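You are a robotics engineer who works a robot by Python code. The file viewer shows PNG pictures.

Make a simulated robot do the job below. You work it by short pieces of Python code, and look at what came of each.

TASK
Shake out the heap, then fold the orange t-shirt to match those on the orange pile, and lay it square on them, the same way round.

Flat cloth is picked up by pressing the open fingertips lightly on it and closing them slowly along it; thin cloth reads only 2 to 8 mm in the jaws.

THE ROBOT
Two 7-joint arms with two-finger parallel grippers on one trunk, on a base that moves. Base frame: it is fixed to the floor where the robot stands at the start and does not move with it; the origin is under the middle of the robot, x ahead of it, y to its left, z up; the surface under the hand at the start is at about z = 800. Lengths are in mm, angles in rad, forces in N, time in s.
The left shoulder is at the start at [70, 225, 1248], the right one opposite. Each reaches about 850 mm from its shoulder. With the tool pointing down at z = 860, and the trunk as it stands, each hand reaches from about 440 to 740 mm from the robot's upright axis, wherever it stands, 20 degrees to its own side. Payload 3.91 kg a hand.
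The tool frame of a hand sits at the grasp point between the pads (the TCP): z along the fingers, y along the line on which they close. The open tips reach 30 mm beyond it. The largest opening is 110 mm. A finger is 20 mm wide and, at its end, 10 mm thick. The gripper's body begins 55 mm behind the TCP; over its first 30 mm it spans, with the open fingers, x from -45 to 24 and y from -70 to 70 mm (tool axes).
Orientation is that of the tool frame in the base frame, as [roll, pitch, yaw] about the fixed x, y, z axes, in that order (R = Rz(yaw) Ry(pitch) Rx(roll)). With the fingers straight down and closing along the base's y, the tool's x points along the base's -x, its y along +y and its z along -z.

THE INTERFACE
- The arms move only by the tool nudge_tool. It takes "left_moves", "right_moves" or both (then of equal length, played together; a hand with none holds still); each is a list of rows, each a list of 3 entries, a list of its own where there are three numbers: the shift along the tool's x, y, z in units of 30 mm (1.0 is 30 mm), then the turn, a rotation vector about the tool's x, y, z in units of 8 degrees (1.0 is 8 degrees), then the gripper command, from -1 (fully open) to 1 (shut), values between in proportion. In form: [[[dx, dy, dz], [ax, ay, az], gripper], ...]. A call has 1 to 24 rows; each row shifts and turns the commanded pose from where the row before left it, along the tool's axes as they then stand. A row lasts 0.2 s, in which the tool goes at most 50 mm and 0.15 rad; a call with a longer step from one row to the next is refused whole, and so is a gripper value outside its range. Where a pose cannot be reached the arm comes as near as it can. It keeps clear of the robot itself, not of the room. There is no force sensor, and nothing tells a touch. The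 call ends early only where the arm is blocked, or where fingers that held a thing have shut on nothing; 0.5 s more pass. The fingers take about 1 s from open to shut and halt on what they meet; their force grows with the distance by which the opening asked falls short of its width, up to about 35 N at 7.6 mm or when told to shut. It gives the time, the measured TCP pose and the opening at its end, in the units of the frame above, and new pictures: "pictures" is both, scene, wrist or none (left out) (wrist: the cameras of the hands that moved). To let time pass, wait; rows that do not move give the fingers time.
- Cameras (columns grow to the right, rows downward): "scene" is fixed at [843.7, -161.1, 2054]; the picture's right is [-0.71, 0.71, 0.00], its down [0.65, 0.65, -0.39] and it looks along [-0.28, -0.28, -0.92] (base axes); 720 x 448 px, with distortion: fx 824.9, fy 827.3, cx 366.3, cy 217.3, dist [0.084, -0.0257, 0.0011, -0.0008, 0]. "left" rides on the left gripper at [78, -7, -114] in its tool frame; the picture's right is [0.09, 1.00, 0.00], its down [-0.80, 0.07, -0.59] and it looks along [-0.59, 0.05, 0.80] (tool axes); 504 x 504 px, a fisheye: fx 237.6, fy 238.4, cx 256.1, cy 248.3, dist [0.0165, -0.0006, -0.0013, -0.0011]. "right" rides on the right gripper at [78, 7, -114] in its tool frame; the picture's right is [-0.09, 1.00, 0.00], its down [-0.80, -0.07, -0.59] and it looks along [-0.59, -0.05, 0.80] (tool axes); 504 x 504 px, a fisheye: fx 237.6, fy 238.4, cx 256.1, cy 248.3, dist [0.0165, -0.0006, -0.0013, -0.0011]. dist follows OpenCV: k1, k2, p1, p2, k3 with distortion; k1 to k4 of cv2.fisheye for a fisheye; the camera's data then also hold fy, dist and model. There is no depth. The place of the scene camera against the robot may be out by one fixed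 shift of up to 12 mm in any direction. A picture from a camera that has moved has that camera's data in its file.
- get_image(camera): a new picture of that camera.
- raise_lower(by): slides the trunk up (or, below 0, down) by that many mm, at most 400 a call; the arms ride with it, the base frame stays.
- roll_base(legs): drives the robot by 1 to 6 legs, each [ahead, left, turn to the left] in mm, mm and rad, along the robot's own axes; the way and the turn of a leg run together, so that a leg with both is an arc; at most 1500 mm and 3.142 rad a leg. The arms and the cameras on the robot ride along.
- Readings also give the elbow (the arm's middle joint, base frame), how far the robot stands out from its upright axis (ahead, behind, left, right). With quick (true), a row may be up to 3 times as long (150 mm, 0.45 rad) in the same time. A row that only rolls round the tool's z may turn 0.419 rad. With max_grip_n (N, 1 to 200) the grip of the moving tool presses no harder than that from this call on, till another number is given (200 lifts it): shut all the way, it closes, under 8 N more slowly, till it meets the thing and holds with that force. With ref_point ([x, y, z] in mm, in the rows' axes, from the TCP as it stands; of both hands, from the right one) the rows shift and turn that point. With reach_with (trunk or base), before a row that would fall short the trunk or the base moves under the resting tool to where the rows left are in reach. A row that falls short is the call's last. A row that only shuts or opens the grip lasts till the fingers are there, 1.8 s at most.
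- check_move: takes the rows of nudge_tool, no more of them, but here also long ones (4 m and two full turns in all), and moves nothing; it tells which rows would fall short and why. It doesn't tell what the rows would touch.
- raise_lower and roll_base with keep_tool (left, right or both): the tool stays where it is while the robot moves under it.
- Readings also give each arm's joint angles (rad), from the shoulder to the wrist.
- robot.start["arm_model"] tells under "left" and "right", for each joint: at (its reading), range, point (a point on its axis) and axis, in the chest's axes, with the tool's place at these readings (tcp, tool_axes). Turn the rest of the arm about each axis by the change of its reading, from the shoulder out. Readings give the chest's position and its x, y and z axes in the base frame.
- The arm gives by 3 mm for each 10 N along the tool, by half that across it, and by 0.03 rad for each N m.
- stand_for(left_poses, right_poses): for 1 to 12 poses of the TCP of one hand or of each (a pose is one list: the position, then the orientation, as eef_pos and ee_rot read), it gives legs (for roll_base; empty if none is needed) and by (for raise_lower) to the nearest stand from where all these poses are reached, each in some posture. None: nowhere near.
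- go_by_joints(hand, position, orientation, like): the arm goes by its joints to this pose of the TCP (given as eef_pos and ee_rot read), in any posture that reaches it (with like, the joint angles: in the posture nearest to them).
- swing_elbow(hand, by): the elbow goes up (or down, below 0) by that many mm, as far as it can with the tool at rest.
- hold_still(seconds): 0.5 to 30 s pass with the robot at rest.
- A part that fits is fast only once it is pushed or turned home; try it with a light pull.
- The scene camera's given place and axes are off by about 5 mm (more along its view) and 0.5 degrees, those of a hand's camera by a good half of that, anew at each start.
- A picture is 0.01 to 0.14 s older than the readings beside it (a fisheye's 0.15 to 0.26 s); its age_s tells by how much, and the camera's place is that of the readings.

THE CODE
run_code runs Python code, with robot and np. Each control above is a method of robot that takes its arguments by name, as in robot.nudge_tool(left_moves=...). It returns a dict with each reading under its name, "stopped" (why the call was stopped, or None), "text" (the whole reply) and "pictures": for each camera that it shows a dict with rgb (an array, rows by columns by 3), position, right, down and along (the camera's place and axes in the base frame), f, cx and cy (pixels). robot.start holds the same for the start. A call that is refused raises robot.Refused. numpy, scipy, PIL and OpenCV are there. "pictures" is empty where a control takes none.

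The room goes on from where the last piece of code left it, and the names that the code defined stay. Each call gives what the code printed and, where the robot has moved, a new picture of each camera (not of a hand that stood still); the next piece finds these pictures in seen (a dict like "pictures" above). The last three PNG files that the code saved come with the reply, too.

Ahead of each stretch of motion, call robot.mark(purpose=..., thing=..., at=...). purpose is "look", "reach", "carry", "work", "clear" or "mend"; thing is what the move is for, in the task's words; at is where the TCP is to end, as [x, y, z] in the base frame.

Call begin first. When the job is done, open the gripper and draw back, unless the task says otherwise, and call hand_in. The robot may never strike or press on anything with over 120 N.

Request:
begin()

```text
The code runs in /workdir/runs/start0.
clock: 0.0
left_eef_pos: [370.9, -61.3, 1040.1]
left_ee_rot: [3.14, 0.0, -3.141]
left_grip_width: 109.8
left_joint angles: [2.51, -0.143, -2.238, 1.915, -0.515, 0.639, -2.625]
left_elbow: [254.0, 167.0, 1478.0]
right_eef_pos: [387.4, -509.2, 1104.5]
right_ee_rot: [3.14, 0.0, -3.142]
right_grip_width: 109.8
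right_joint angles: [-0.028, 2.213, -0.161, 1.765, -1.239, 0.59, 1.824]
right_elbow: [95.0, -467.0, 1425.0]
trunk travel left (down, up): [-743.0, 197.0]
robot x, y, heading: [0.4, 2.3, 0.001]
stands out: [430.0, 260.0, 280.0, 580.0]
chest position: [3.9, -3.1, 1247.7]
chest axes: [[1.0, 0.0, -0.0031], [0.0, 1.0, 0.0025], [0.0031, -0.0025, 1.0]]
at 0 s; pictures: scene, right, left
```

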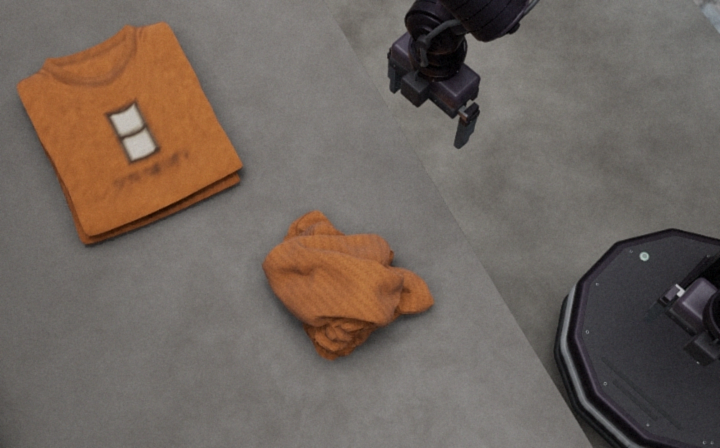

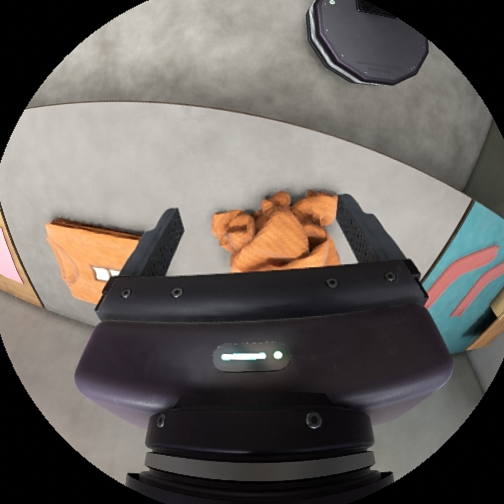

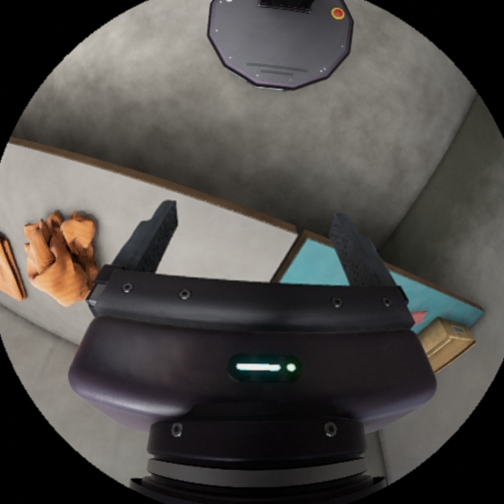

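```python
import numpy as np, cv2, json
from PIL import Image
print(robot.start.keys())
for k,v in robot.start.items():
    if k=='pictures':
        for c,p in v.items():
            print(c,{a:(b if a!='rgb' else b.shape) for a,b in p.items()})
    elif k!='text': print(k,v)
```

```text
dict_keys(['stopped', 'text', 'clock', 'left_eef_pos', 'left_ee_rot', 'left_grip_width', 'left_joint angles', 'left_elbow', 'right_eef_pos', 'right_ee_rot', 'right_grip_width', 'right_joint angles', 'right_elbow', 'trunk travel left (down, up)', 'robot x, y, heading', 'stands out', 'chest position', 'chest axes', 'pictures', 'arm_model'])
stopped None
clock 0.0
left_eef_pos [370.9, -61.3, 1040.1]
left_ee_rot [3.14, 0.0, -3.141]
left_grip_width 109.8
left_joint angles [2.51, -0.143, -2.238, 1.915, -0.515, 0.639, -2.625]
left_elbow [254.0, 167.0, 1478.0]
right_eef_pos [387.4, -509.2, 1104.5]
right_ee_rot [3.14, 0.0, -3.142]
right_grip_width 109.8
right_joint angles [-0.028, 2.213, -0.161, 1.765, -1.239, 0.59, 1.824]
right_elbow [95.0, -467.0, 1425.0]
trunk travel left (down, up) [-743.0, 197.0]
robot x, y, heading [0.4, 2.3, 0.001]
stands out [430.0, 260.0, 280.0, 580.0]
chest position [3.9, -3.1, 1247.7]
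chest axes [[1.0, 0.0, -0.0031], [0.0, 1.0, 0.0025], [0.0031, -0.0025, 1.0]]
scene {'position': array([ 843.7, -161.1, 2054. ]), 'right': array([-0.7078,  0.7064,  0.    ]), 'down': array([ 0.65  ,  0.6513, -0.3915]), 'along': array([-0.2765, -0.2771, -0.9202]), 'f': 824.9, 'cx': 366.3, 'cy': 217.3, 'fy': 827.3, 'dist': array([ 0.084 , -0.0257,  0.0011, -0.0008,  0.    ]), 'model': 'radial', 'age_s': 0.103, 'rgb': (448, 720, 3)}
right {'position': array([ 310.1, -502.2, 1217.8]), 'right': array([8.91e-02, 9.96e-01, 4.00e-04]), 'down': array([ 0.8014, -0.0719,  0.5938]), 'along': array([ 0.5915, -0.0526, -0.8045]), 'f': 237.6, 'cx': 256.1, 'cy': 248.3, 'fy': 238.4, 'dist': array([ 0.0165, -0.0006, -0.0013, -0.0011]), 'model': 'fisheye', 'age_s': 0.187, 'rgb': (504, 504, 3)}
left {'position': array([ 293.4,  -67.5, 1152.9]), 'right': array([-8.760e-02,  9.962e-01,  5.000e-04]), 'down': array([0.8015, 0.0702, 0.5938]), 'along': array([ 0.5915,  0.0525, -0.8046]), 'f': 237.6, 'cx': 256.1, 'cy': 248.3, 'fy': 238.4, 'dist': array([ 0.0165, -0.0006, -0.0013, -0.0011]), 'model': 'fisheye', 'age_s': 0.229, 'rgb': (504, 504, 3)}
arm_model {'left': {'at': [2.50943, -0.14224, -2.23699, 1.91375, -0.51435, 0.63949, -2.6248], 'range': [[-1.15192, 2.96706], [-0.40143, 2.56563], [-2.56563, 2.56563], [0.03491, 2.51327], [-1.46608, 1.46608], [-2.00713, 2.00713], [-3.00197, 3.00197]], 'point': [[66.1, 158.1, 0.0], [66.1, 228.1, -0.2], [118.5, 215.5, 71.9], [249.5, 170.5, 231.0], [324.1, -33.1, 45.1], [363.3, -55.5, -14.8], [363.7, -55.7, -69.8]], 'axis': [[0.0, -1.0, 0.0025], [-0.8086, 0.0015, 0.5883], [-0.5824, 0.1399, -0.8008], [0.6873, 0.6107, -0.3932], [-0.6944, 0.3938, -0.6022], [0.4936, 0.8697, -0.0005], [-0.0057, 0.0038, 1.0]], 'slides': [False, False, False, False, False, False, False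], 'tcp': [364.4, -56.2, -204.8], 'tool_axes': [[-1.0, -0.0006, -0.0057], [-0.0006, 1.0, -0.0038], [0.0057, -0.0038, -1.0]]}, 'right': {'at': [-0.02775, 2.2136, -0.15987, 1.76523, -1.23953, 0.5901, 1.82352], 'range': [[-1.15192, 2.96706], [-0.40143, 2.56563], [-2.56563, 2.56563], [0.03491, 2.51327], [-1.46608, 1.46608], [-2.00713, 2.00713], [-3.00197, 3.00197]], 'point': [[66.1, -151.9, 0.8], [66.1, -221.9, 0.9], [67.4, -293.8, 55.1], [90.2, -463.5, 178.3], [368.6, -462.4, 114.0], [379.4, -503.0, 51.9], [379.7, -503.2, -3.1]], 'axis': [[0.0, -1.0, 0.0025], [-0.9997, 0.0001, 0.0247], [0.0148, -0.7989, 0.6013], [0.1787, 0.5938, 0.7845], [0.2046, -0.8024, 0.5606], [0.9682, 0.2501, 0.0047], [0.0058, -0.0038, -1.0]], 'slides': [False, False, False, False, False, False, False], 'tcp': [380.5, -503.7, -138.1], 'tool_axes': [[-1.0, 0.0, -0.0058], [0.0, 1.0, -0.0038], [0.0058, -0.0038, -1.0]]}}
at 0 s; pictures: none, as the robot has not moved
```

```python
from scipy.spatial.transform import Rotation as Rot
def camR(p): return np.array([p['right'],p['down'],p['along']],float)
def Kmat(p): return np.array([[p['f'],0,p['cx']],[0,p.get('fy',p['f']),p['cy']],[0,0,1.]])
def project(p,P):
    P=np.asarray(P,float).reshape(-1,3)
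    c=(P-np.asarray(p['position']))@camR(p).T
    d=np.asarray(p['dist'],float)
    if p['model']=='fisheye':
        r=np.hypot(c[:,0],c[:,1])+1e-9; th=np.arctan2(r,c[:,2])
        thd=th*(1+d[0]*th**2+d[1]*th**4+d[2]*th**6+d[3]*th**8)
        x=c[:,0]/r*thd;y=c[:,1]/r*thd
        x[th>1.5]=99
    else:
        a=c[:,0]/c[:,2];b=c[:,1]/c[:,2];r2=a*a+b*b
        k=1+d[0]*r2+d[1]*r2**2+d[4]*r2**3
        x=a*k+2*d[2]*a*b+d[3]*(r2+2*a*a);y=b*k+d[2]*(r2+2*b*b)+2*d[3]*a*b
        x[(r2>1.0)|(c[:,2]<=0)]=99
    return np.stack([p['f']*x+p['cx'],p['fy']*y+p['cy']],1)
def rays(p,uv):
    uv=np.asarray(uv,float).reshape(-1,1,2)
    if p['model']=='fisheye':
        d=np.asarray(p['dist'],float)
        x=(uv[:,0,0]-p['cx'])/p['f'];y=(uv[:,0,1]-p['cy'])/p['fy'];rd=np.hypot(x,y)+1e-12
        th=rd.copy()
        for i in range(20): th=rd/(1+d[0]*th**2+d[1]*th**4+d[2]*th**6+d[3]*th**8)
        c=np.stack([x/rd*np.sin(th),y/rd*np.sin(th),np.cos(th)],1)
    else:
        n=cv2.undistortPoints(uv,Kmat(p),np.asarray(p['dist'],float)).reshape(-1,2)
        c=np.c_[n,np.ones(len(n))]; c/=np.linalg.norm(c,axis=1,keepdims=True)
    return c@camR(p)
def unproj(p,uv,z=800):
    d=rays(p,uv);o=np.asarray(p['position'],float)
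    t=(z-o[2])/d[:,2]
    return o+d*t[:,None]
def tri(obs):
    A=np.zeros((3,3));b=np.zeros(3)
    L=[]
    for p,uv in obs:
        d=rays(p,uv)[0];o=np.asarray(p['position'],float);M=np.eye(3)-np.outer(d,d);A+=M;b+=M@o;L.append((M,o))
    X=np.linalg.solve(A,b)
    return X,[round(float(np.linalg.norm(M@(X-o))),1) for M,o in L]
def ortho(p,xr=(200,1100),yr=(-1000,400),z=800,s=1.0,grid=100,name=None):
    # top view: up = +x, left = +y
    xs=np.arange(xr[1],xr[0],-1/s);ys=np.arange(yr[1],yr[0],-1/s)
    X,Y=np.meshgrid(xs,ys,indexing='ij')
    uv=project(p,np.c_[X.ravel(),Y.ravel(),np.full(X.size,z)]).astype(np.float32)
    im=cv2.remap(np.ascontiguousarray(p['rgb']),uv[:,0].reshape(X.shape),uv[:,1].reshape(X.shape),cv2.INTER_CUBIC)
    if grid:
        ov=im.copy()
        for x in range(int(np.ceil(xr[0]/grid)*grid),int(xr[1])+1,grid):
            r=int(round((xr[1]-x)*s));cv2.line(ov,(0,r),(im.shape[1],r),(0,255,255),1);cv2.putText(im,str(x),(2,r-2),0,0.4,(255,255,0),1);cv2.putText(ov,str(x),(2,r-2),0,0.4,(255,255,0),1)
        for y in range(int(np.ceil(yr[0]/grid)*grid),int(yr[1])+1,grid):
            c=int(round((yr[1]-y)*s));cv2.line(ov,(c,0),(c,im.shape[0]),(0,255,255),1);cv2.putText(im,str(y),(c+2,12),0,0.4,(255,255,0),1);cv2.putText(ov,str(y),(c+2,12),0,0.4,(255,255,0),1)
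        im=cv2.addWeighted(im,0.75,ov,0.25,0)
    if name: Image.fromarray(im).save(name)
    return im
def crop(p,box,k,name):
    im=Image.fromarray(p['rgb']).crop(box);im=im.resize((int(im.width*k),int(im.height*k)),Image.BICUBIC);im.save(name)
S0=robot.start['pictures']
ortho(S0['scene'],(0,1300),(-1200,500),s=0.7,name='a.png')
ortho(S0['right'],(0,1300),(-1400,500),s=0.6,name='b.png')
ortho(S0['left'],(0,1300),(-1200,700),s=0.6,name='c.png')
print(unproj(S0['scene'],[[0,0],[719,0],[719,447],[0,447],[330,12],[575,425]]))
```

```text
[[  635.44750104 -1312.7671202    800.        ]
 [ -292.24337839  -388.38285635   800.        ]
 [  359.24312741    78.98315695   800.        ]
 [ 1097.18616132  -658.52473427   800.        ]
 [  225.24766144  -875.17094945   800.        ]
 [  483.33689877   -85.10618499   800.        ]]
at 0 s; pictures: a.png, b.png, c.png
```

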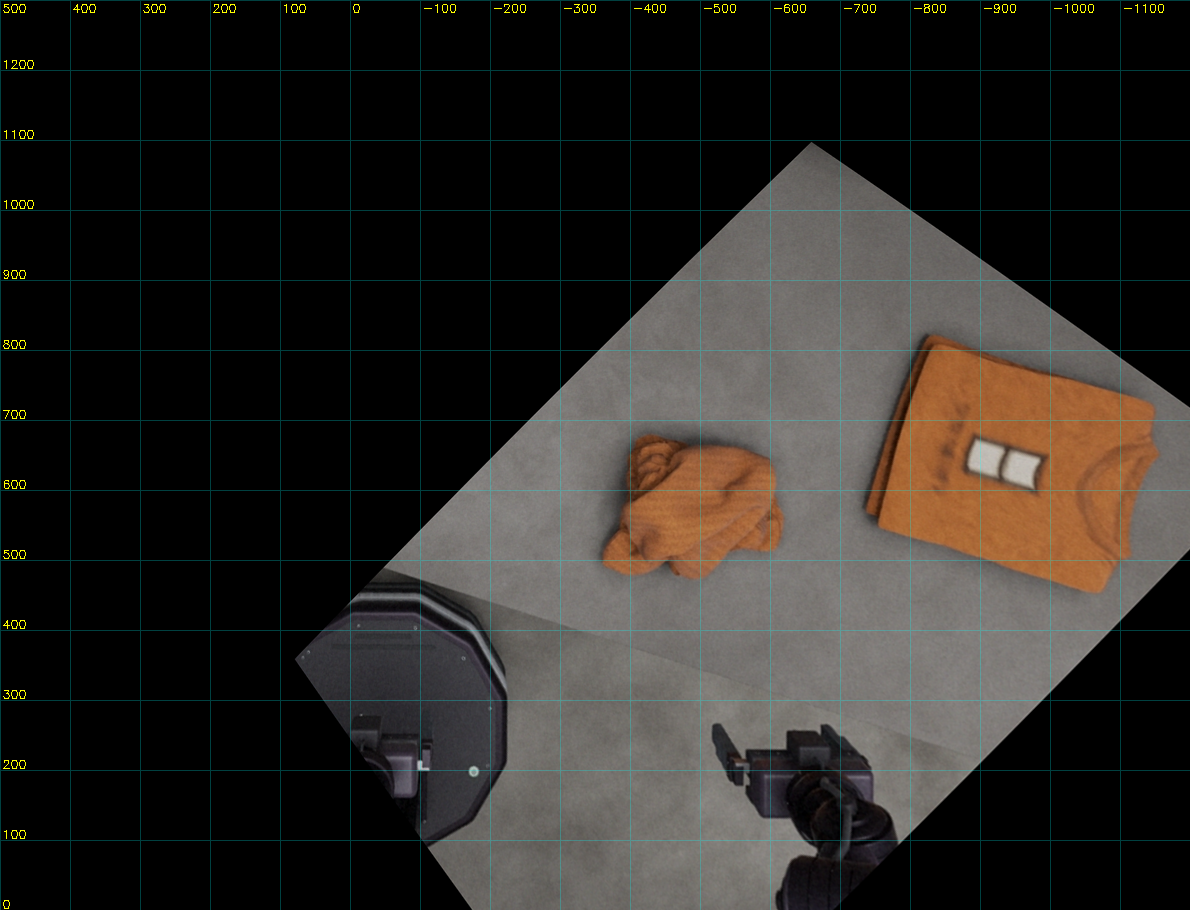

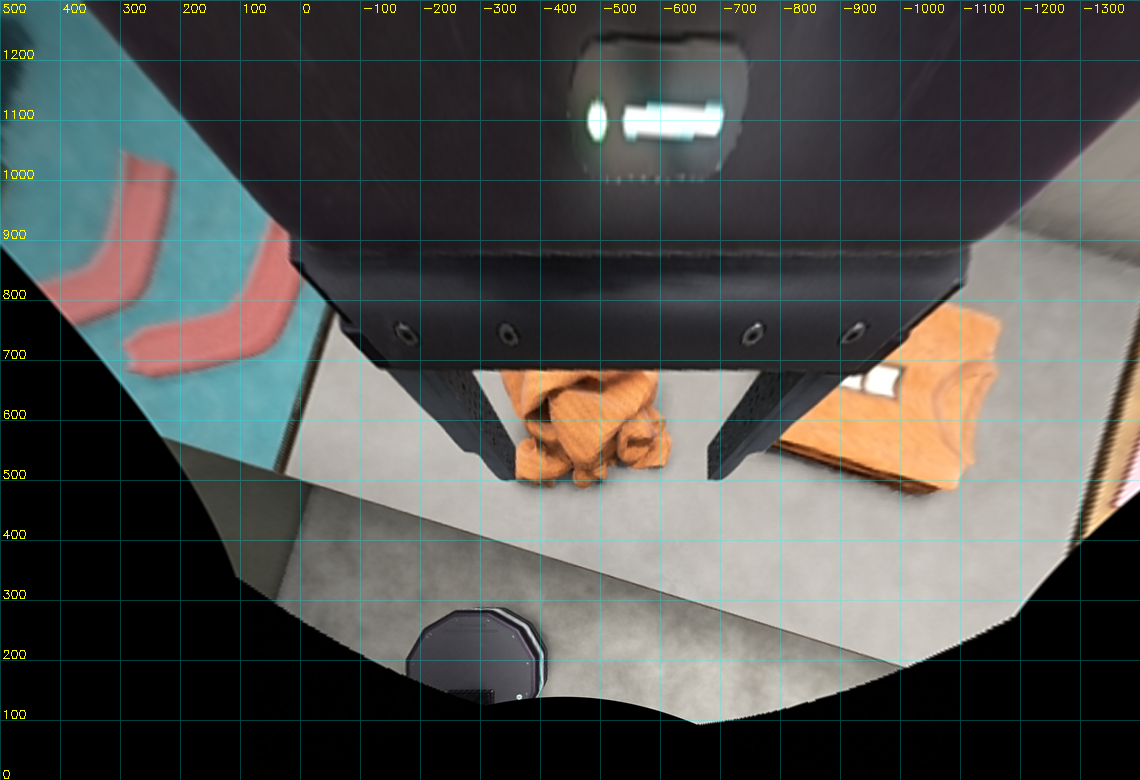

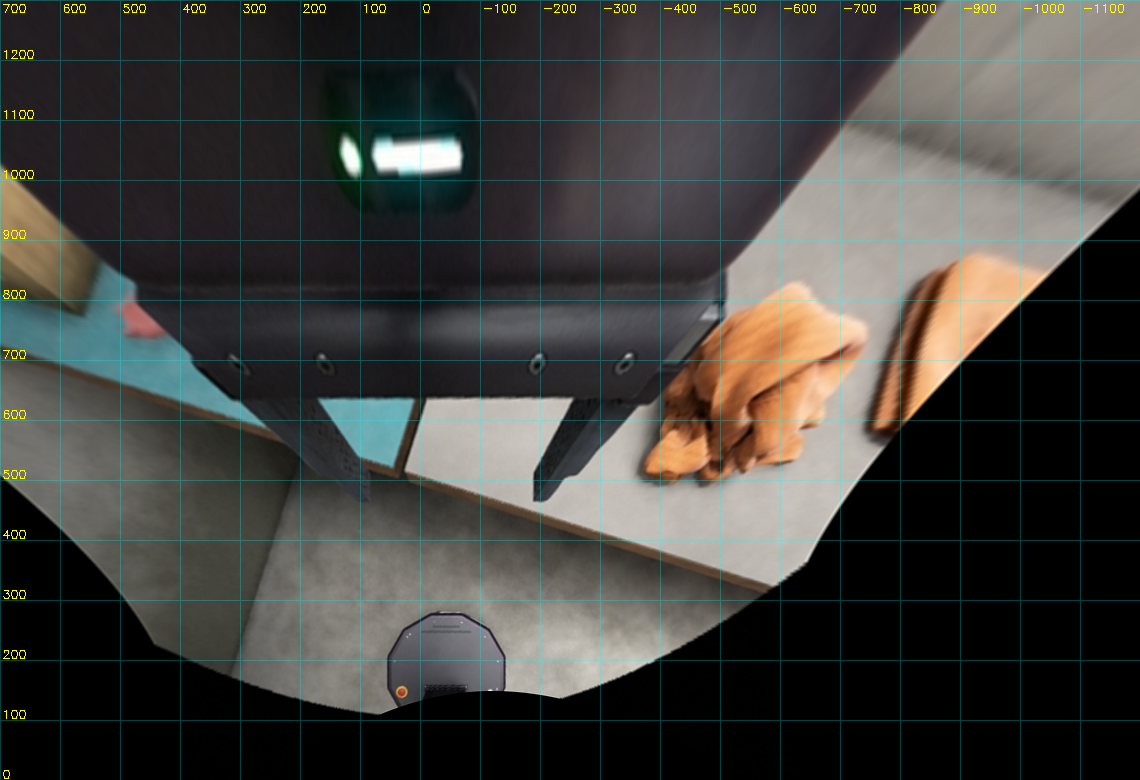

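```python
def avg(cam,n=8):
    ps=[robot.get_image(camera=cam) for i in range(n)]
    ps=[q['pictures'][cam] for q in ps]
    p=dict(ps[-1]);p['rgb']=np.mean([q['rgb'] for q in ps],0).round().astype(np.uint8);return p
r=robot.get_image(camera='scene');print(r['text'])
sc0=avg('scene');ri0=avg('right');le0=avg('left')
crop(sc0,(0,0,280,270),4,'a.png')
crop(sc0,(240,190,460,380),5,'b.png')
crop(ri0,(30,170,360,320),4,'c.png')
```

```text
taken
at 0 s; pictures: a.png, b.png, c.png
```

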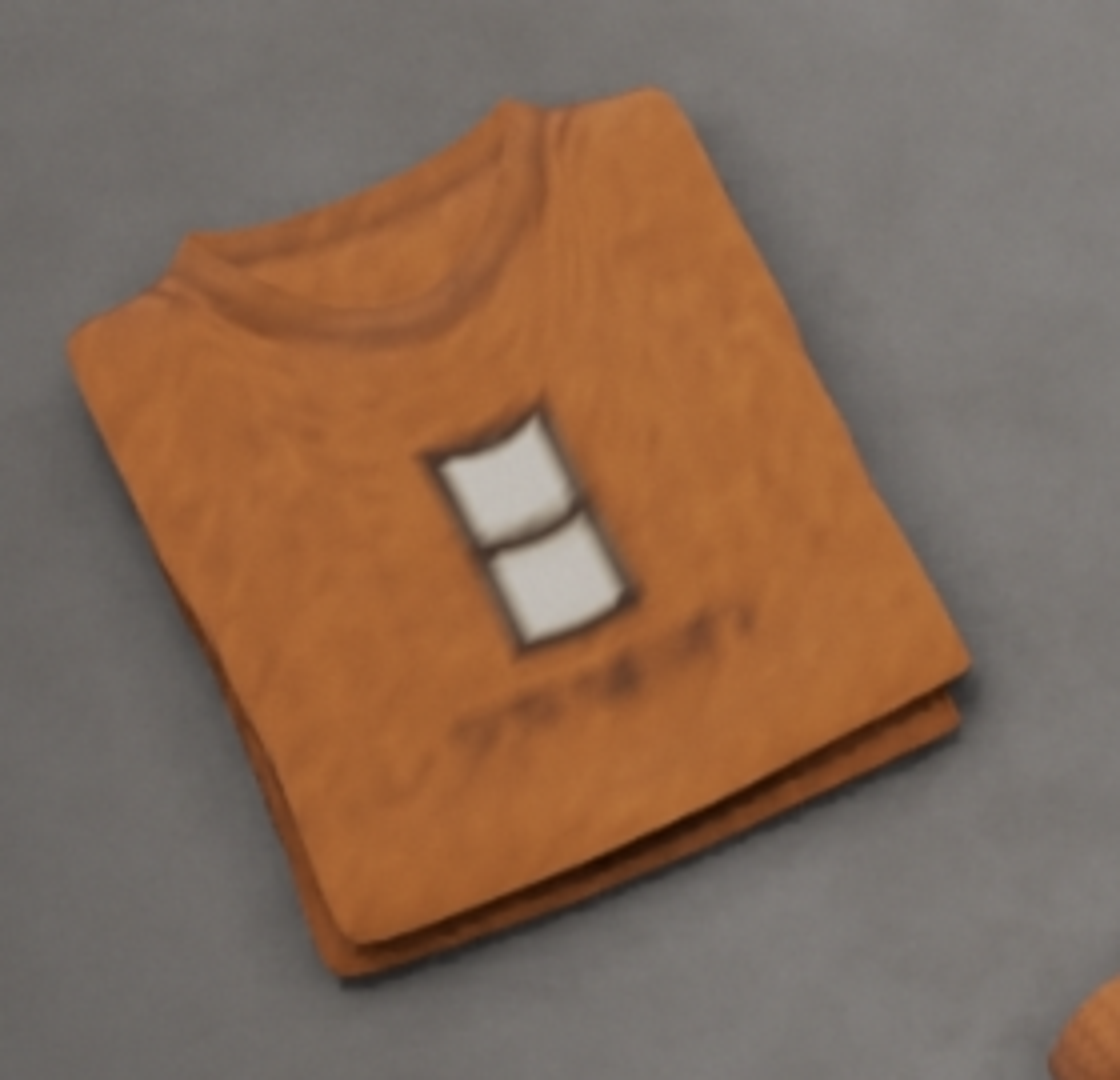

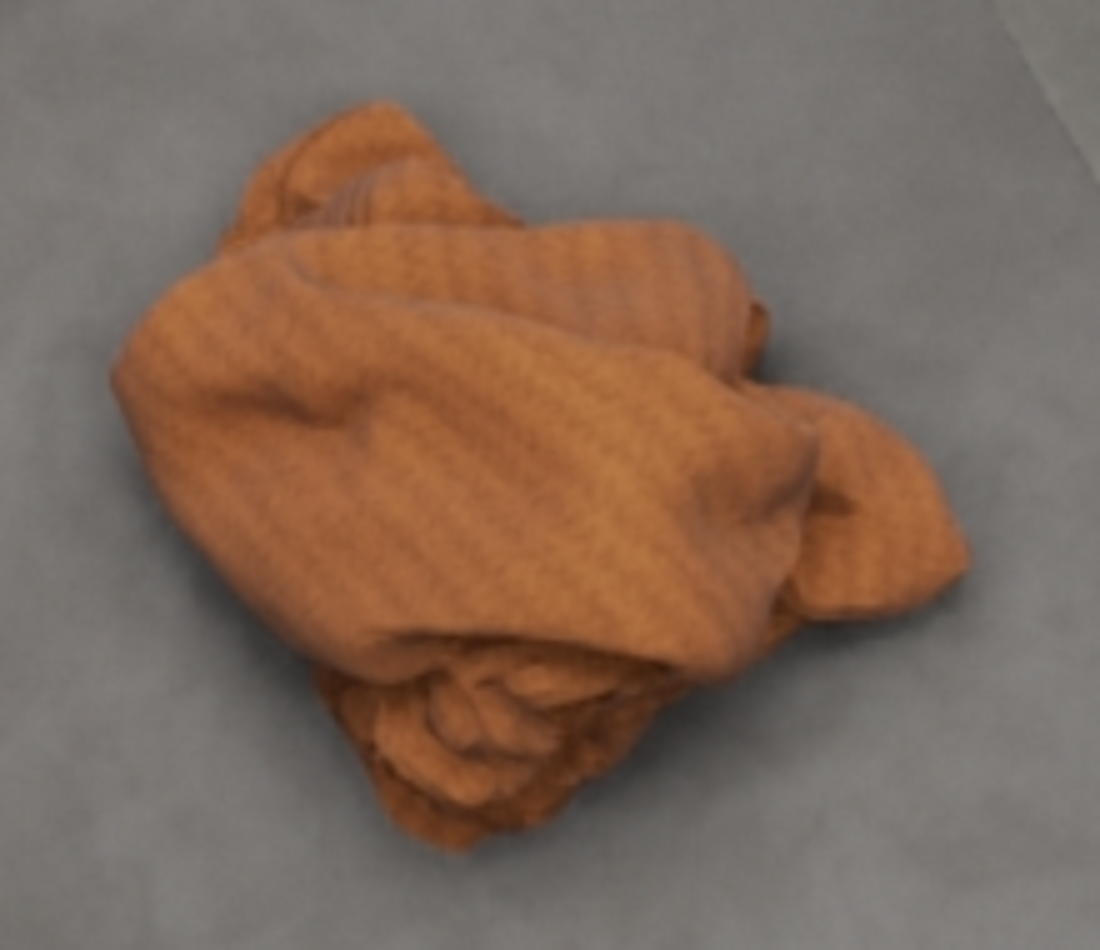

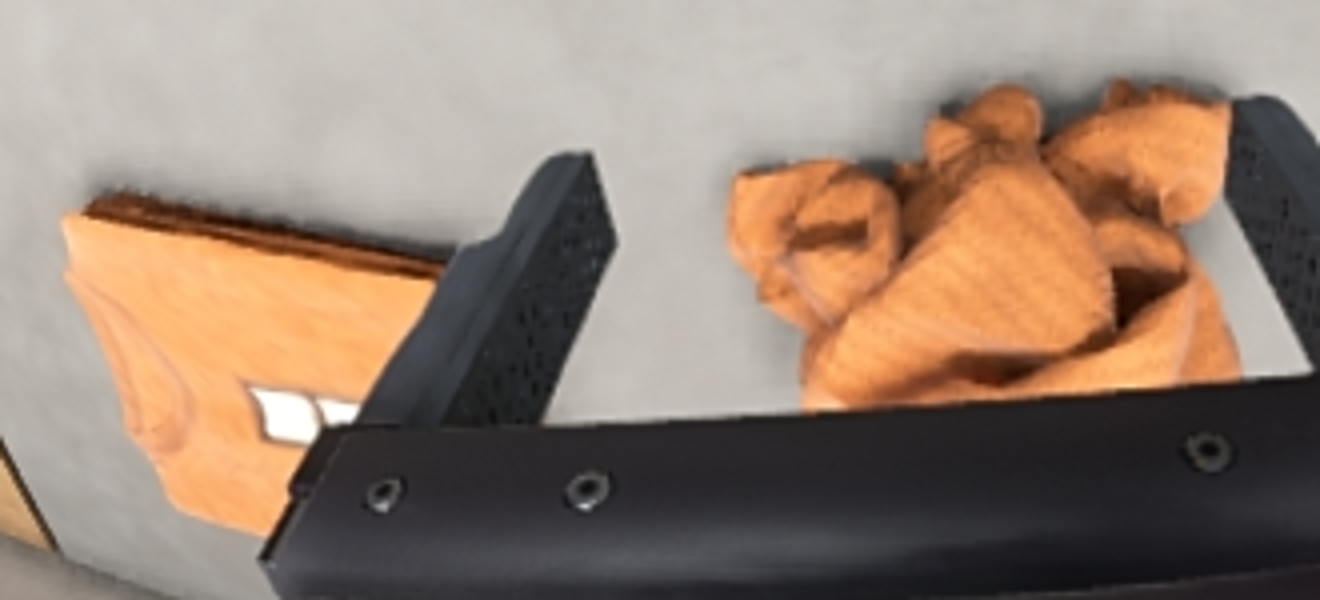

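```python
def cp(box,k,x,y): return ((x+.5)/k-.5+box[0],(y+.5)/k-.5+box[1])
s=lambda x,y:cp((0,0),4,x,y); rr=lambda x,y:cp((30,170),4,x,y); sh=lambda x,y:cp((240,190),5,x,y)
print('B',tri([(sc0,s(660,88)),(ri0,rr(62,215))]))
print('A',tri([(sc0,s(70,342)),(ri0,rr(170,505))]))
print('print corner',tri([(sc0,s(540,408)),(ri0,rr(250,388))]))
print('print corner2',tri([(sc0,s(437,462)),(ri0,rr(268,440))]))
print('heap tip',tri([(sc0,sh(968,562)),(ri0,rr(1228,105))]))
print('heap tip2',tri([(sc0,sh(380,102)),(ri0,rr(735,178))]))
crop(le0,(0,180,140,330),7,'a.png')
crop(le0,(200,180,504,400),4,'b.png')
crop(ri0,(0,60,504,400),2.5,'c.png')
```

```text
B (array([  467.42824307, -1040.90012565,   836.96449121]), [2.9, 2.9])
A (array([  724.57110105, -1117.80972528,   833.98327101]), [0.7, 0.7])
print corner (array([ 607.88565327, -947.65171866,  840.31864701]), [4.0, 4.0])
print corner2 (array([ 653.60321532, -959.47987128,  838.7520434 ]), [2.8, 2.8])
heap tip (array([ 498.38320777, -361.64036977,  809.79358927]), [2.2, 2.2])
heap tip2 (array([ 519.68788745, -604.2708296 ,  810.18995302]), [0.5, 0.5])
at 0 s; pictures: a.png, b.png, c.png
```

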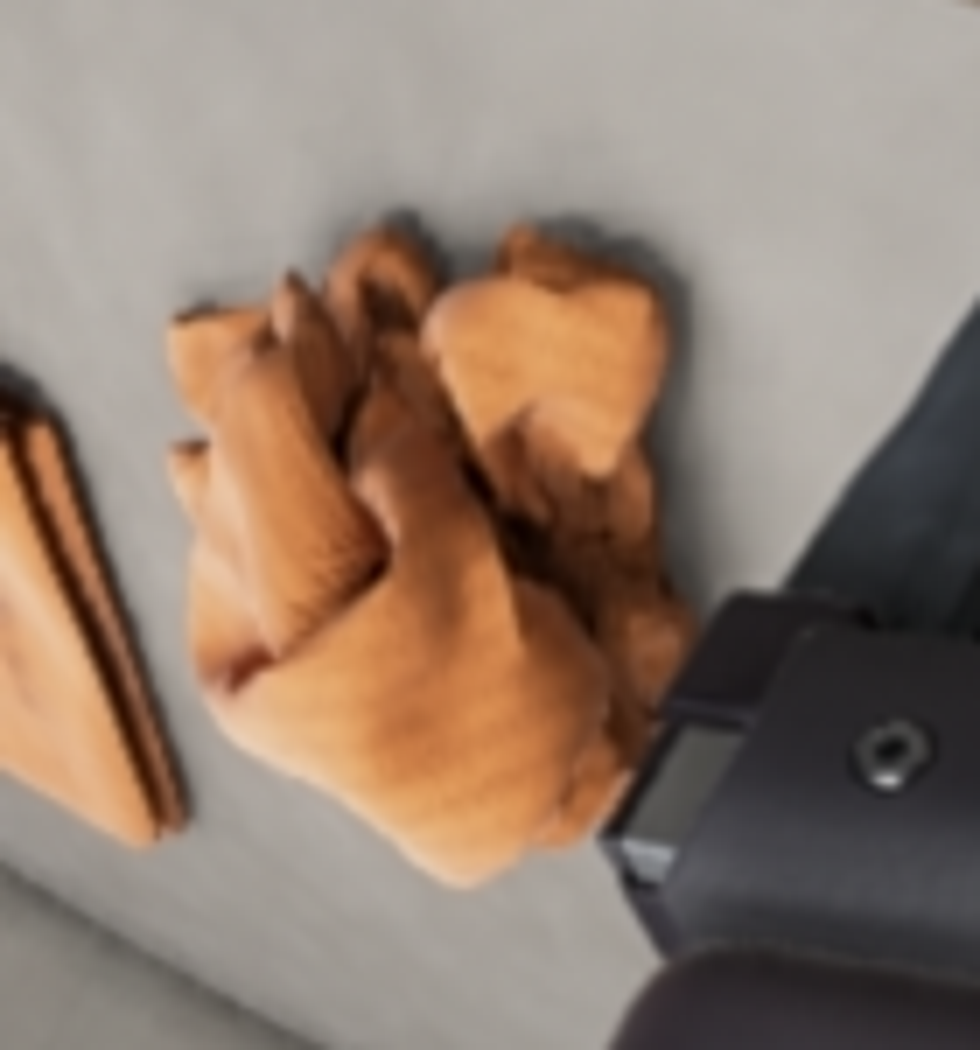

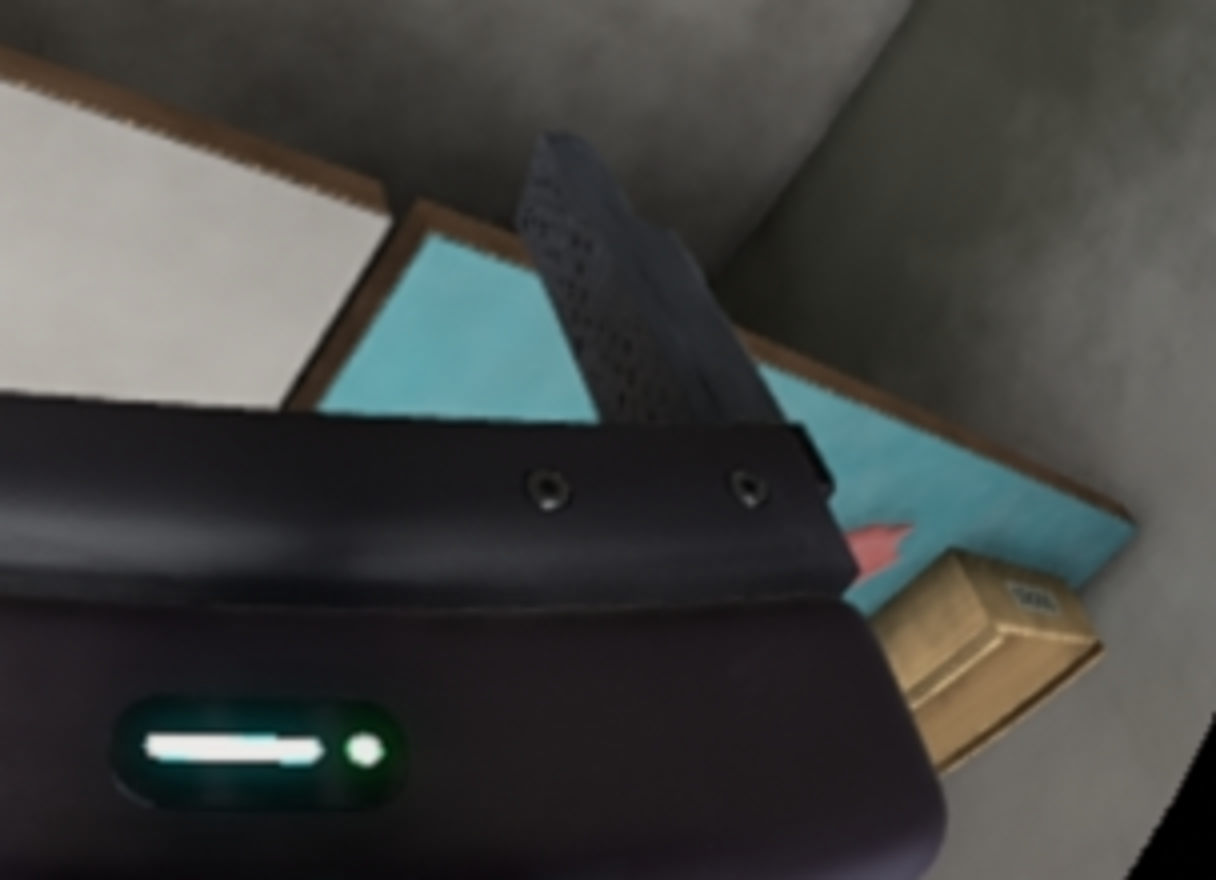

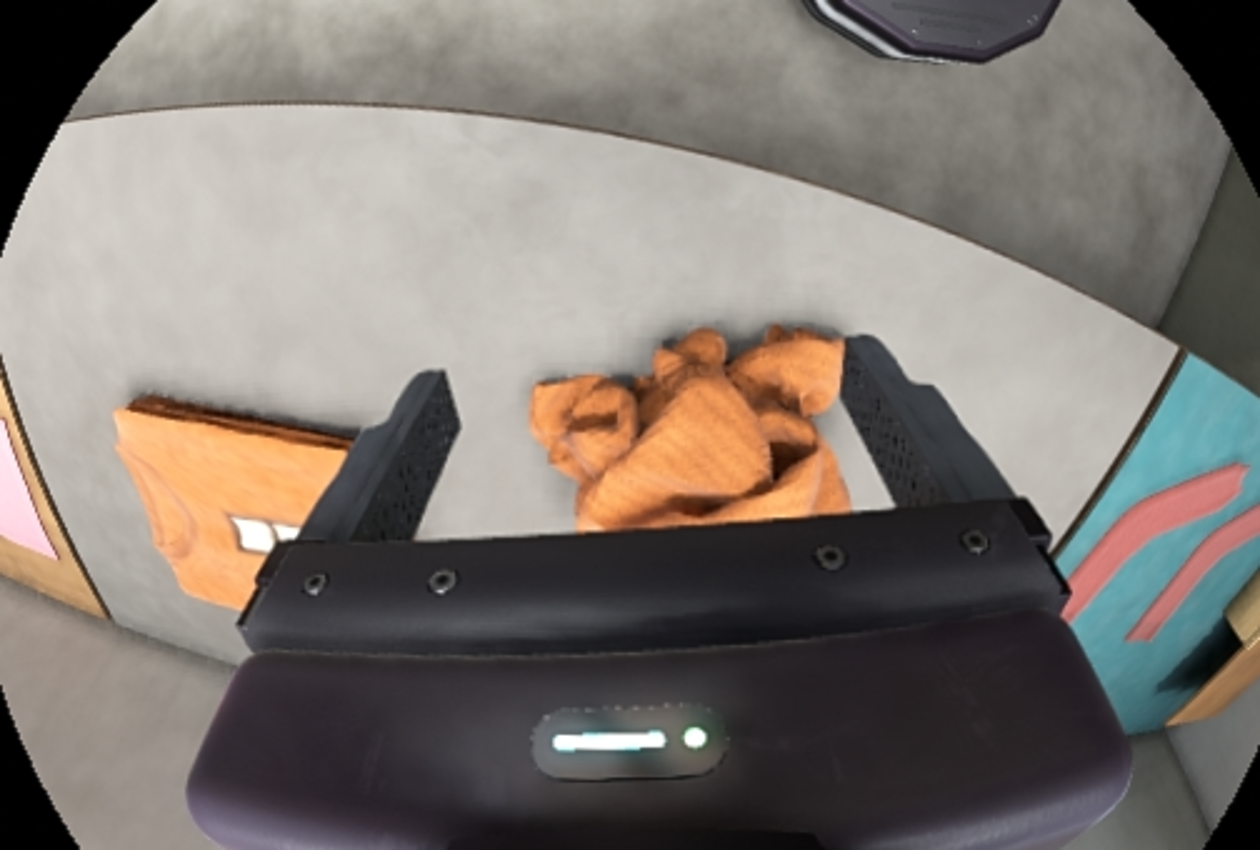

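```python
r25=lambda x,y:cp((0,60),2.5,x,y)
E=unproj(ri0,[r25(70,122),r25(300,103),r25(500,114),r25(700,152),r25(900,217),r25(1100,305),r25(1177,348)])
print(E)
l4=lambda x,y:cp((200,180),4,x,y)
print(unproj(le0,[l4(0,80),l4(200,148),l4(390,217),l4(282,405)]))
print(tri([(le0,l4(390,217)),(ri0,r25(1177,348))]))
c=np.polyfit(E[:,1],E[:,0],1);print(c,np.degrees(np.arctan(c[0])))
print('right edge',unproj(ri0,[r25(3,360),r25(60,505),r25(110,617)]),'back',unproj(ri0,[r25(170,642),r25(235,662)]))
l7=lambda x,y:cp((0,180),7,x,y)
print('back L',unproj(le0,[l7(0,865),l7(150,965),l7(300,1045)]))
print('pile',unproj(sc0,[s(70,342),s(660,88),s(972,665),s(358,947)],z=836))
```

```text
[[ 192.38301518 -996.5879075   800.        ]
 [ 269.79402051 -743.64853374  800.        ]
 [ 313.94540864 -597.0315543   800.        ]
 [ 355.66958493 -466.27495851  800.        ]
 [ 404.36124305 -320.11974665  800.        ]
 [ 471.0006846  -106.39876527  800.        ]
 [ 511.71588238   23.74084109  800.        ]]
[[ 461.92810962 -145.95613979  800.        ]
 [ 487.73473089  -61.18804214  800.        ]
 [ 514.66635366   25.70065881  800.        ]
 [ 633.47285893   -8.24239643  800.        ]]
(array([513.29881051,  25.30705024, 799.7101941 ]), [1.3, 1.3])
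[3.14339779e-01 5.03820565e+02] 17.450007573756086
right edge [[  383.71845437 -1277.39028082   800.        ]
 [  602.67111049 -1331.93233861   800.        ]
 [  834.15744802 -1424.4444501    800.        ]] back [[  882.97447615 -1299.95027365   800.        ]
 [  918.13757279 -1173.43771457   800.        ]]
back L [[  959.08376537 -1170.58618473   800.        ]
 [ 1013.47563551 -1031.49572772   800.        ]
 [ 1047.87000439  -900.53471573   800.        ]]
pile [[  724.43663859 -1117.09543918   836.        ]
 [  465.07324069 -1044.65721196   836.        ]
 [  556.88475613  -736.3962726    836.        ]
 [  809.31146609  -813.09279588   836.        ]]
at 0 s; pictures: none, as the robot has not moved
```

```python
import time
np.set_printoptions(precision=2,suppress=True,linewidth=160)
TH=np.radians(-17.4); O=np.array([513.,25.,0.]); RT=Rot.from_euler('z',TH).as_matrix()
def T2B(p): return np.asarray(p,float)@RT.T+O
def B2T(p): return (np.asarray(p,float)-O)@RT
def tcam(p):
    q=dict(p);q['position']=B2T(p['position'])
    for k in('right','down','along'): q[k]=np.asarray(p[k])@RT
    return q
RD=np.array([[-1,0,0],[0,1,0],[0,0,-1.]]).T
def ori(yaw=0,tilt=0,roll=0):
    # table frame: fingers down, tilted by tilt toward heading yaw, rolled about own axis (deg)
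    return Rot.from_euler('z',yaw,degrees=True).as_matrix()@Rot.from_euler('y',-tilt,degrees=True).as_matrix()@RD@Rot.from_euler('z',roll,degrees=True).as_matrix()
ST={'r':robot.start}
G={'left':-1.,'right':-1.}
def upd(r):
    d=dict(ST['r']); d.update({k:v for k,v in r.items() if v is not None or k=='stopped'}); ST['r']=d; return r
def pose(h):
    r=ST['r'];return B2T(r[h+'_eef_pos']),RT.T@Rot.from_euler('xyz',r[h+'_ee_rot']).as_matrix()
def base():
    x,y,a=ST['r']['robot x, y, heading'];p=B2T([x,y,0]);return p[0],p[1],np.degrees(a-TH)
def show():
    r=ST['r']
    for h in('left','right'):
        p,R=pose(h);print(h,p.round(1),'z',R[:,2],'y',R[:,1],'w',r[h+'_grip_width'],'q',np.array(r[h+'_joint angles']),'elb',B2T(r[h+'_elbow']).round())
    print('base',np.round(base(),1),'chest z',r['chest position'][2],'clock',r['clock'],'stopped',r['stopped'])
def gw(w): return 1-2*w/110.
AM=robot.start['arm_model']
def fk(h,q,pts=False):
    m=AM[h];R=np.eye(3);t=np.zeros(3);P=[];A=[]
    for i in range(7):
        a=np.array(m['axis'][i]);a=a/np.linalg.norm(a);p=np.array(m['point'][i])
        P.append(R@p+t);A.append(R@a)
        th=q[i]-m['at'][i];K=np.array([[0,-a[2],a[1]],[a[2],0,-a[0]],[-a[1],a[0],0]])
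        Ri=np.eye(3)+np.sin(th)*K+(1-np.cos(th))*K@K
        t=R@(p-Ri@p)+t;R=R@Ri
    return R@np.array(m['tcp'])+t,R@np.array(m['tool_axes']).T,np.array(P),np.array(A)
def ik(h,p,R,q0,it=60,margin=0.05):
    rg=np.array(AM[h]['range']);lo=rg[:,0]+margin;hi=rg[:,1]-margin;q=np.clip(np.array(q0,float),lo,hi)
    for k in range(it):
        pp,RR,P,A=fk(h,q)
        e=np.r_[(p-pp)/200,Rot.from_matrix(R@RR.T).as_rotvec()]
        if np.linalg.norm(e)<2e-3: break
        J=np.r_[np.cross(A,pp-P).T/200,A.T]
        if np.linalg.norm(e)>0.5: e=e*0.5/np.linalg.norm(e)
        W=np.ones(7)
        for _ in range(3):
            Jw=J*W;dq=W*(Jw.T@np.linalg.solve(Jw@Jw.T+0.005*np.eye(6),e))
            bad=((q+dq<lo)&(q<=lo+1e-6))|((q+dq>hi)&(q>=hi-1e-6))
            if not bad.any():break
            W[bad]=0
        q=np.clip(q+dq,lo,hi)
    pp,RR,P,A=fk(h,q)
    return q,np.linalg.norm(p-pp),np.linalg.norm(Rot.from_matrix(R@RR.T).as_rotvec())
def tochest(p,R,st):
    u,v,a,z=st;Rz=Rot.from_euler('z',a,degrees=True).as_matrix()
    return Rz.T@(np.asarray(p,float)-[u,v,z])-[3.5,-5,0],Rz.T@R
def reach(h,p,R,st,n=12,q0=None):
    pc,Rc=tochest(p,R,st);rg=np.array(AM[h]['range']);rs=np.random.RandomState(0);out=[]
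    for i in range(n):
        q=q0 if(i==0 and q0 is not None) else rg[:,0]+rs.rand(7)*(rg[:,1]-rg[:,0])
        q,e,ea=ik(h,pc,Rc,q)
        if e<2 and ea<0.02: out.append(q)
    return out
show()
for h in('left','right'):
    print(h,fk(h,np.zeros(7))[2],fk(h,np.zeros(7))[:2])
print('pile',B2T(unproj(sc0,[s(70,342),s(660,88),s(972,665),s(358,947),s(190,235),s(505,100)],z=836)))
ortho(tcam(sc0),(-100,800),(-1300,100),s=0.9,z=836,name='a.png');
```

```text
left [-109.8 -124.8 1040.1] z [-0.  0. -1.] y [-0.3   0.95  0.  ] w 109.8 q [ 2.51 -0.14 -2.24  1.92 -0.52  0.64 -2.62] elb [-290.   58. 1478.]
right [  39.9 -547.3 1104.5] z [-0.  0. -1.] y [-0.3   0.95  0.  ] w 109.8 q [-0.03  2.21 -0.16  1.76 -1.24  0.59  1.82] elb [-252. -594. 1425.]
base [-482.4 -174.9   17.5] chest z 1247.7 clock 0.0 stopped None
left [[  66.1   158.1     0.  ]
 [  66.09  228.1    -0.15]
 [  66.4   227.86  -90.17]
 [  87.11  227.3  -300.1 ]
 [  67.97  226.51 -585.07]
 [  68.23  226.41 -660.08]
 [  68.33  226.21 -715.08]] (array([  68.68,  225.85, -850.08]), array([[-1., -0.,  0.],
       [-0.,  1., -0.],
       [-0., -0., -1.]]))
right [[  66.1  -151.9     0.8 ]
 [  66.1  -221.9     0.9 ]
 [  66.34 -222.2   -89.15]
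 [  87.01 -222.69 -299.07]
 [  67.86 -223.38 -584.16]
 [  68.12 -223.58 -659.14]
 [  68.3  -223.71 -714.14]] (array([  68.72, -224.03, -849.14]), array([[-1.,  0.,  0.],
       [ 0.,  1., -0.],
       [-0., -0., -1.]]))
pile [[  543.29 -1026.61   836.  ]
 [  274.14 -1035.04   836.  ]
 [  269.57  -713.43   836.  ]
 [  533.38  -711.13   836.  ]
 [  481.19 -1054.86   836.  ]
 [  336.68 -1059.69   836.  ]]
at 0 s; pictures: a.png
```

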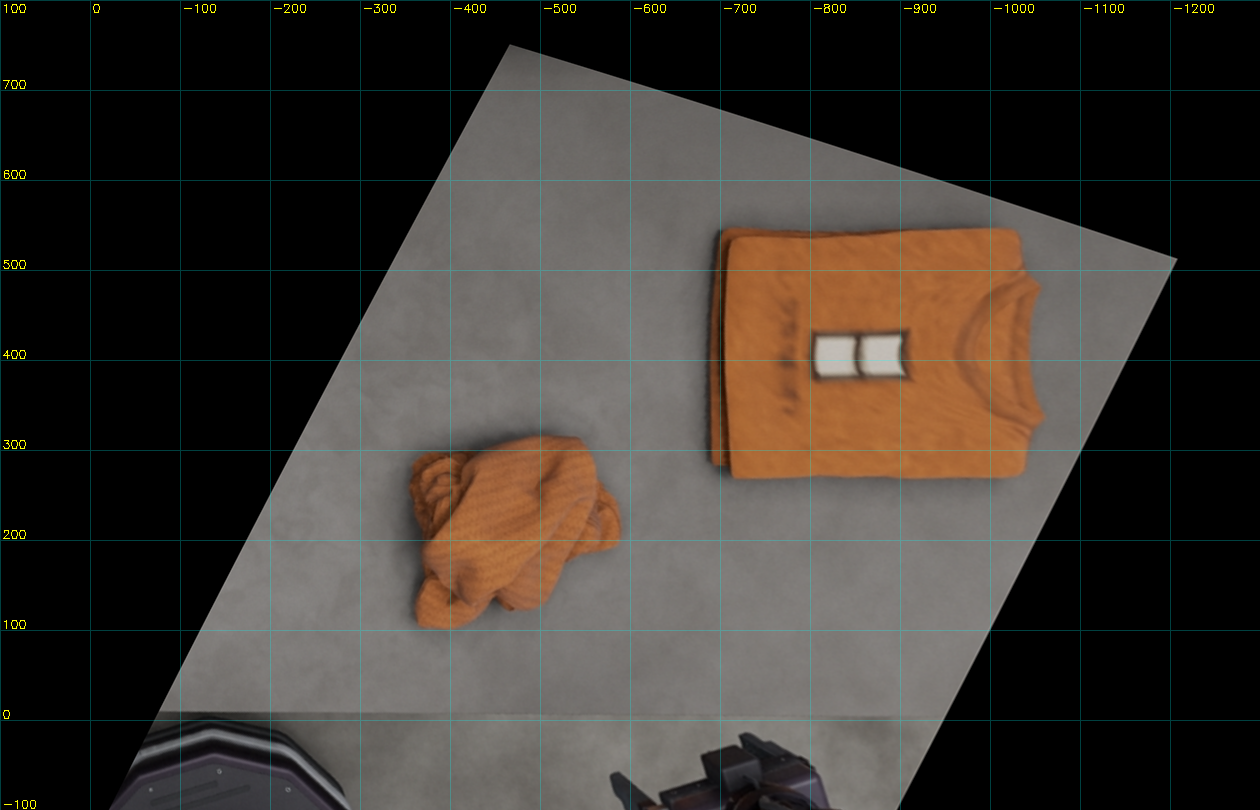

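```python
def leg_to(u,v,a=0):
    bu,bv,ba=base();th=np.radians(a-ba)
    d=Rot.from_euler('z',-ba,degrees=True).as_matrix()[:2,:2]@np.array([u-bu,v-bv])
    if abs(th)>1e-4:
        V=np.array([[np.sin(th),-(1-np.cos(th))],[1-np.cos(th),np.sin(th)]])/th;d=np.linalg.solve(V,d)
    return [float(d[0]),float(d[1]),float(th)]
def mark(purpose,thing,p): robot.mark(purpose=purpose,thing=thing,at=[float(x) for x in T2B(p)])
lg=leg_to(-290,-390,0);print(lg)
mark('reach','the heap',[215,-460,900])
r=upd(robot.roll_base(legs=[lg]));print(r['text']);show()
```

```text
[158.10339314644725, -242.68830009278497, -0.3046872898470133]
clock: 2.7
left_eef_pos: [454.1, -436.8, 1040.1]
left_ee_rot: [3.138, -0.002, 2.833]
left_grip_width: 109.8
left_joint angles: [2.51, -0.143, -2.238, 1.913, -0.515, 0.642, -2.625]
left_elbow: [412.0, -183.0, 1478.0]
right_eef_pos: [333.4, -868.0, 1104.2]
right_ee_rot: [3.138, -0.002, 2.831]
right_grip_width: 109.8
right_joint angles: [-0.028, 2.213, -0.159, 1.766, -1.241, 0.592, 1.824]
right_elbow: [67.0, -738.0, 1425.0]
trunk travel left (down, up): [-743.0, 197.0]
robot x, y, heading: [121.4, -265.0, -0.307]
stands out: [430.0, 260.0, 280.0, 580.0]
chest position: [122.3, -269.7, 1247.7]
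chest axes: [[0.9524, -0.3048, -0.0034], [0.3048, 0.9524, 0.003], [0.0023, -0.0039, 1.0]]
left [  81.9 -458.3 1040.1] z [-0.  0. -1.] y [0. 1. 0.] w 109.8 q [ 2.51 -0.14 -2.24  1.91 -0.52  0.64 -2.62] elb [ -34. -229. 1478.]
right [  95.7 -905.8 1104.2] z [-0.  0. -1.] y [0.01 1.   0.  ] w 109.8 q [-0.03  2.21 -0.16  1.77 -1.24  0.59  1.82] elb [-197. -861. 1425.]
base [-287.  -393.8   -0.2] chest z 1247.7 clock 2.7 stopped None
at 3 s; pictures: scene, right, left
```

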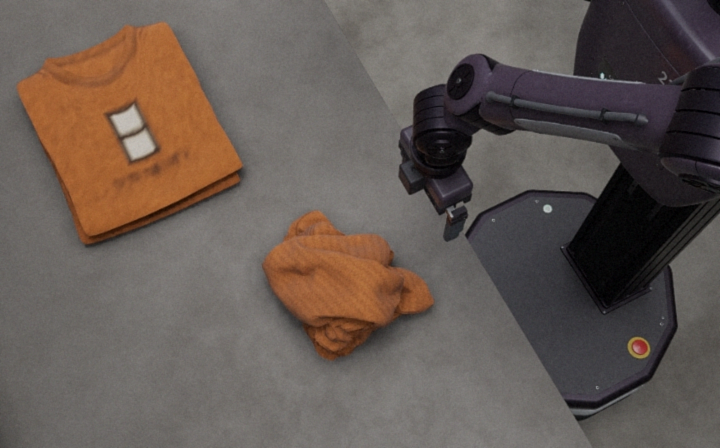

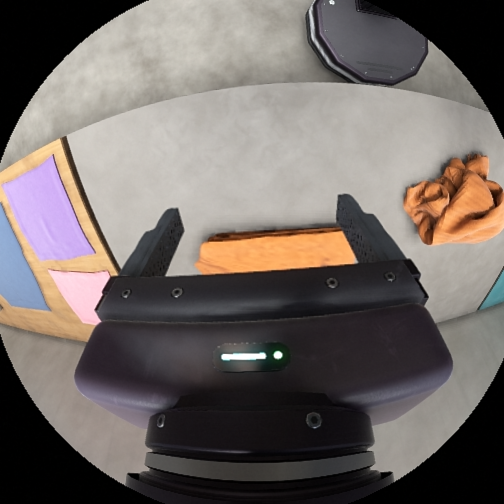

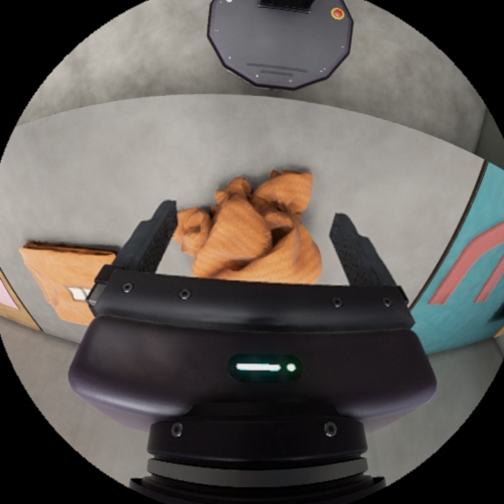

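```python
def cams(n=5,which=('scene','left','right')): return [tcam(avg(c,n)) for c in which]
sc,le,ri=cams(8)
sc1,le1,ri1=sc,le,ri
crop(le,(165,155,335,295),7,'a.png')
crop(ri,(385,140,504,260),8,'b.png')
print(unproj(le,[[60,112],[250,94],[486,159]]))
crop(ri,(180,205,380,285),6,'c.png')
```

```text
[[   2.97 -799.26  800.  ]
 [   1.85 -471.99  800.  ]
 [   1.35    6.44  800.  ]]
at 3 s; pictures: a.png, b.png, c.png
```

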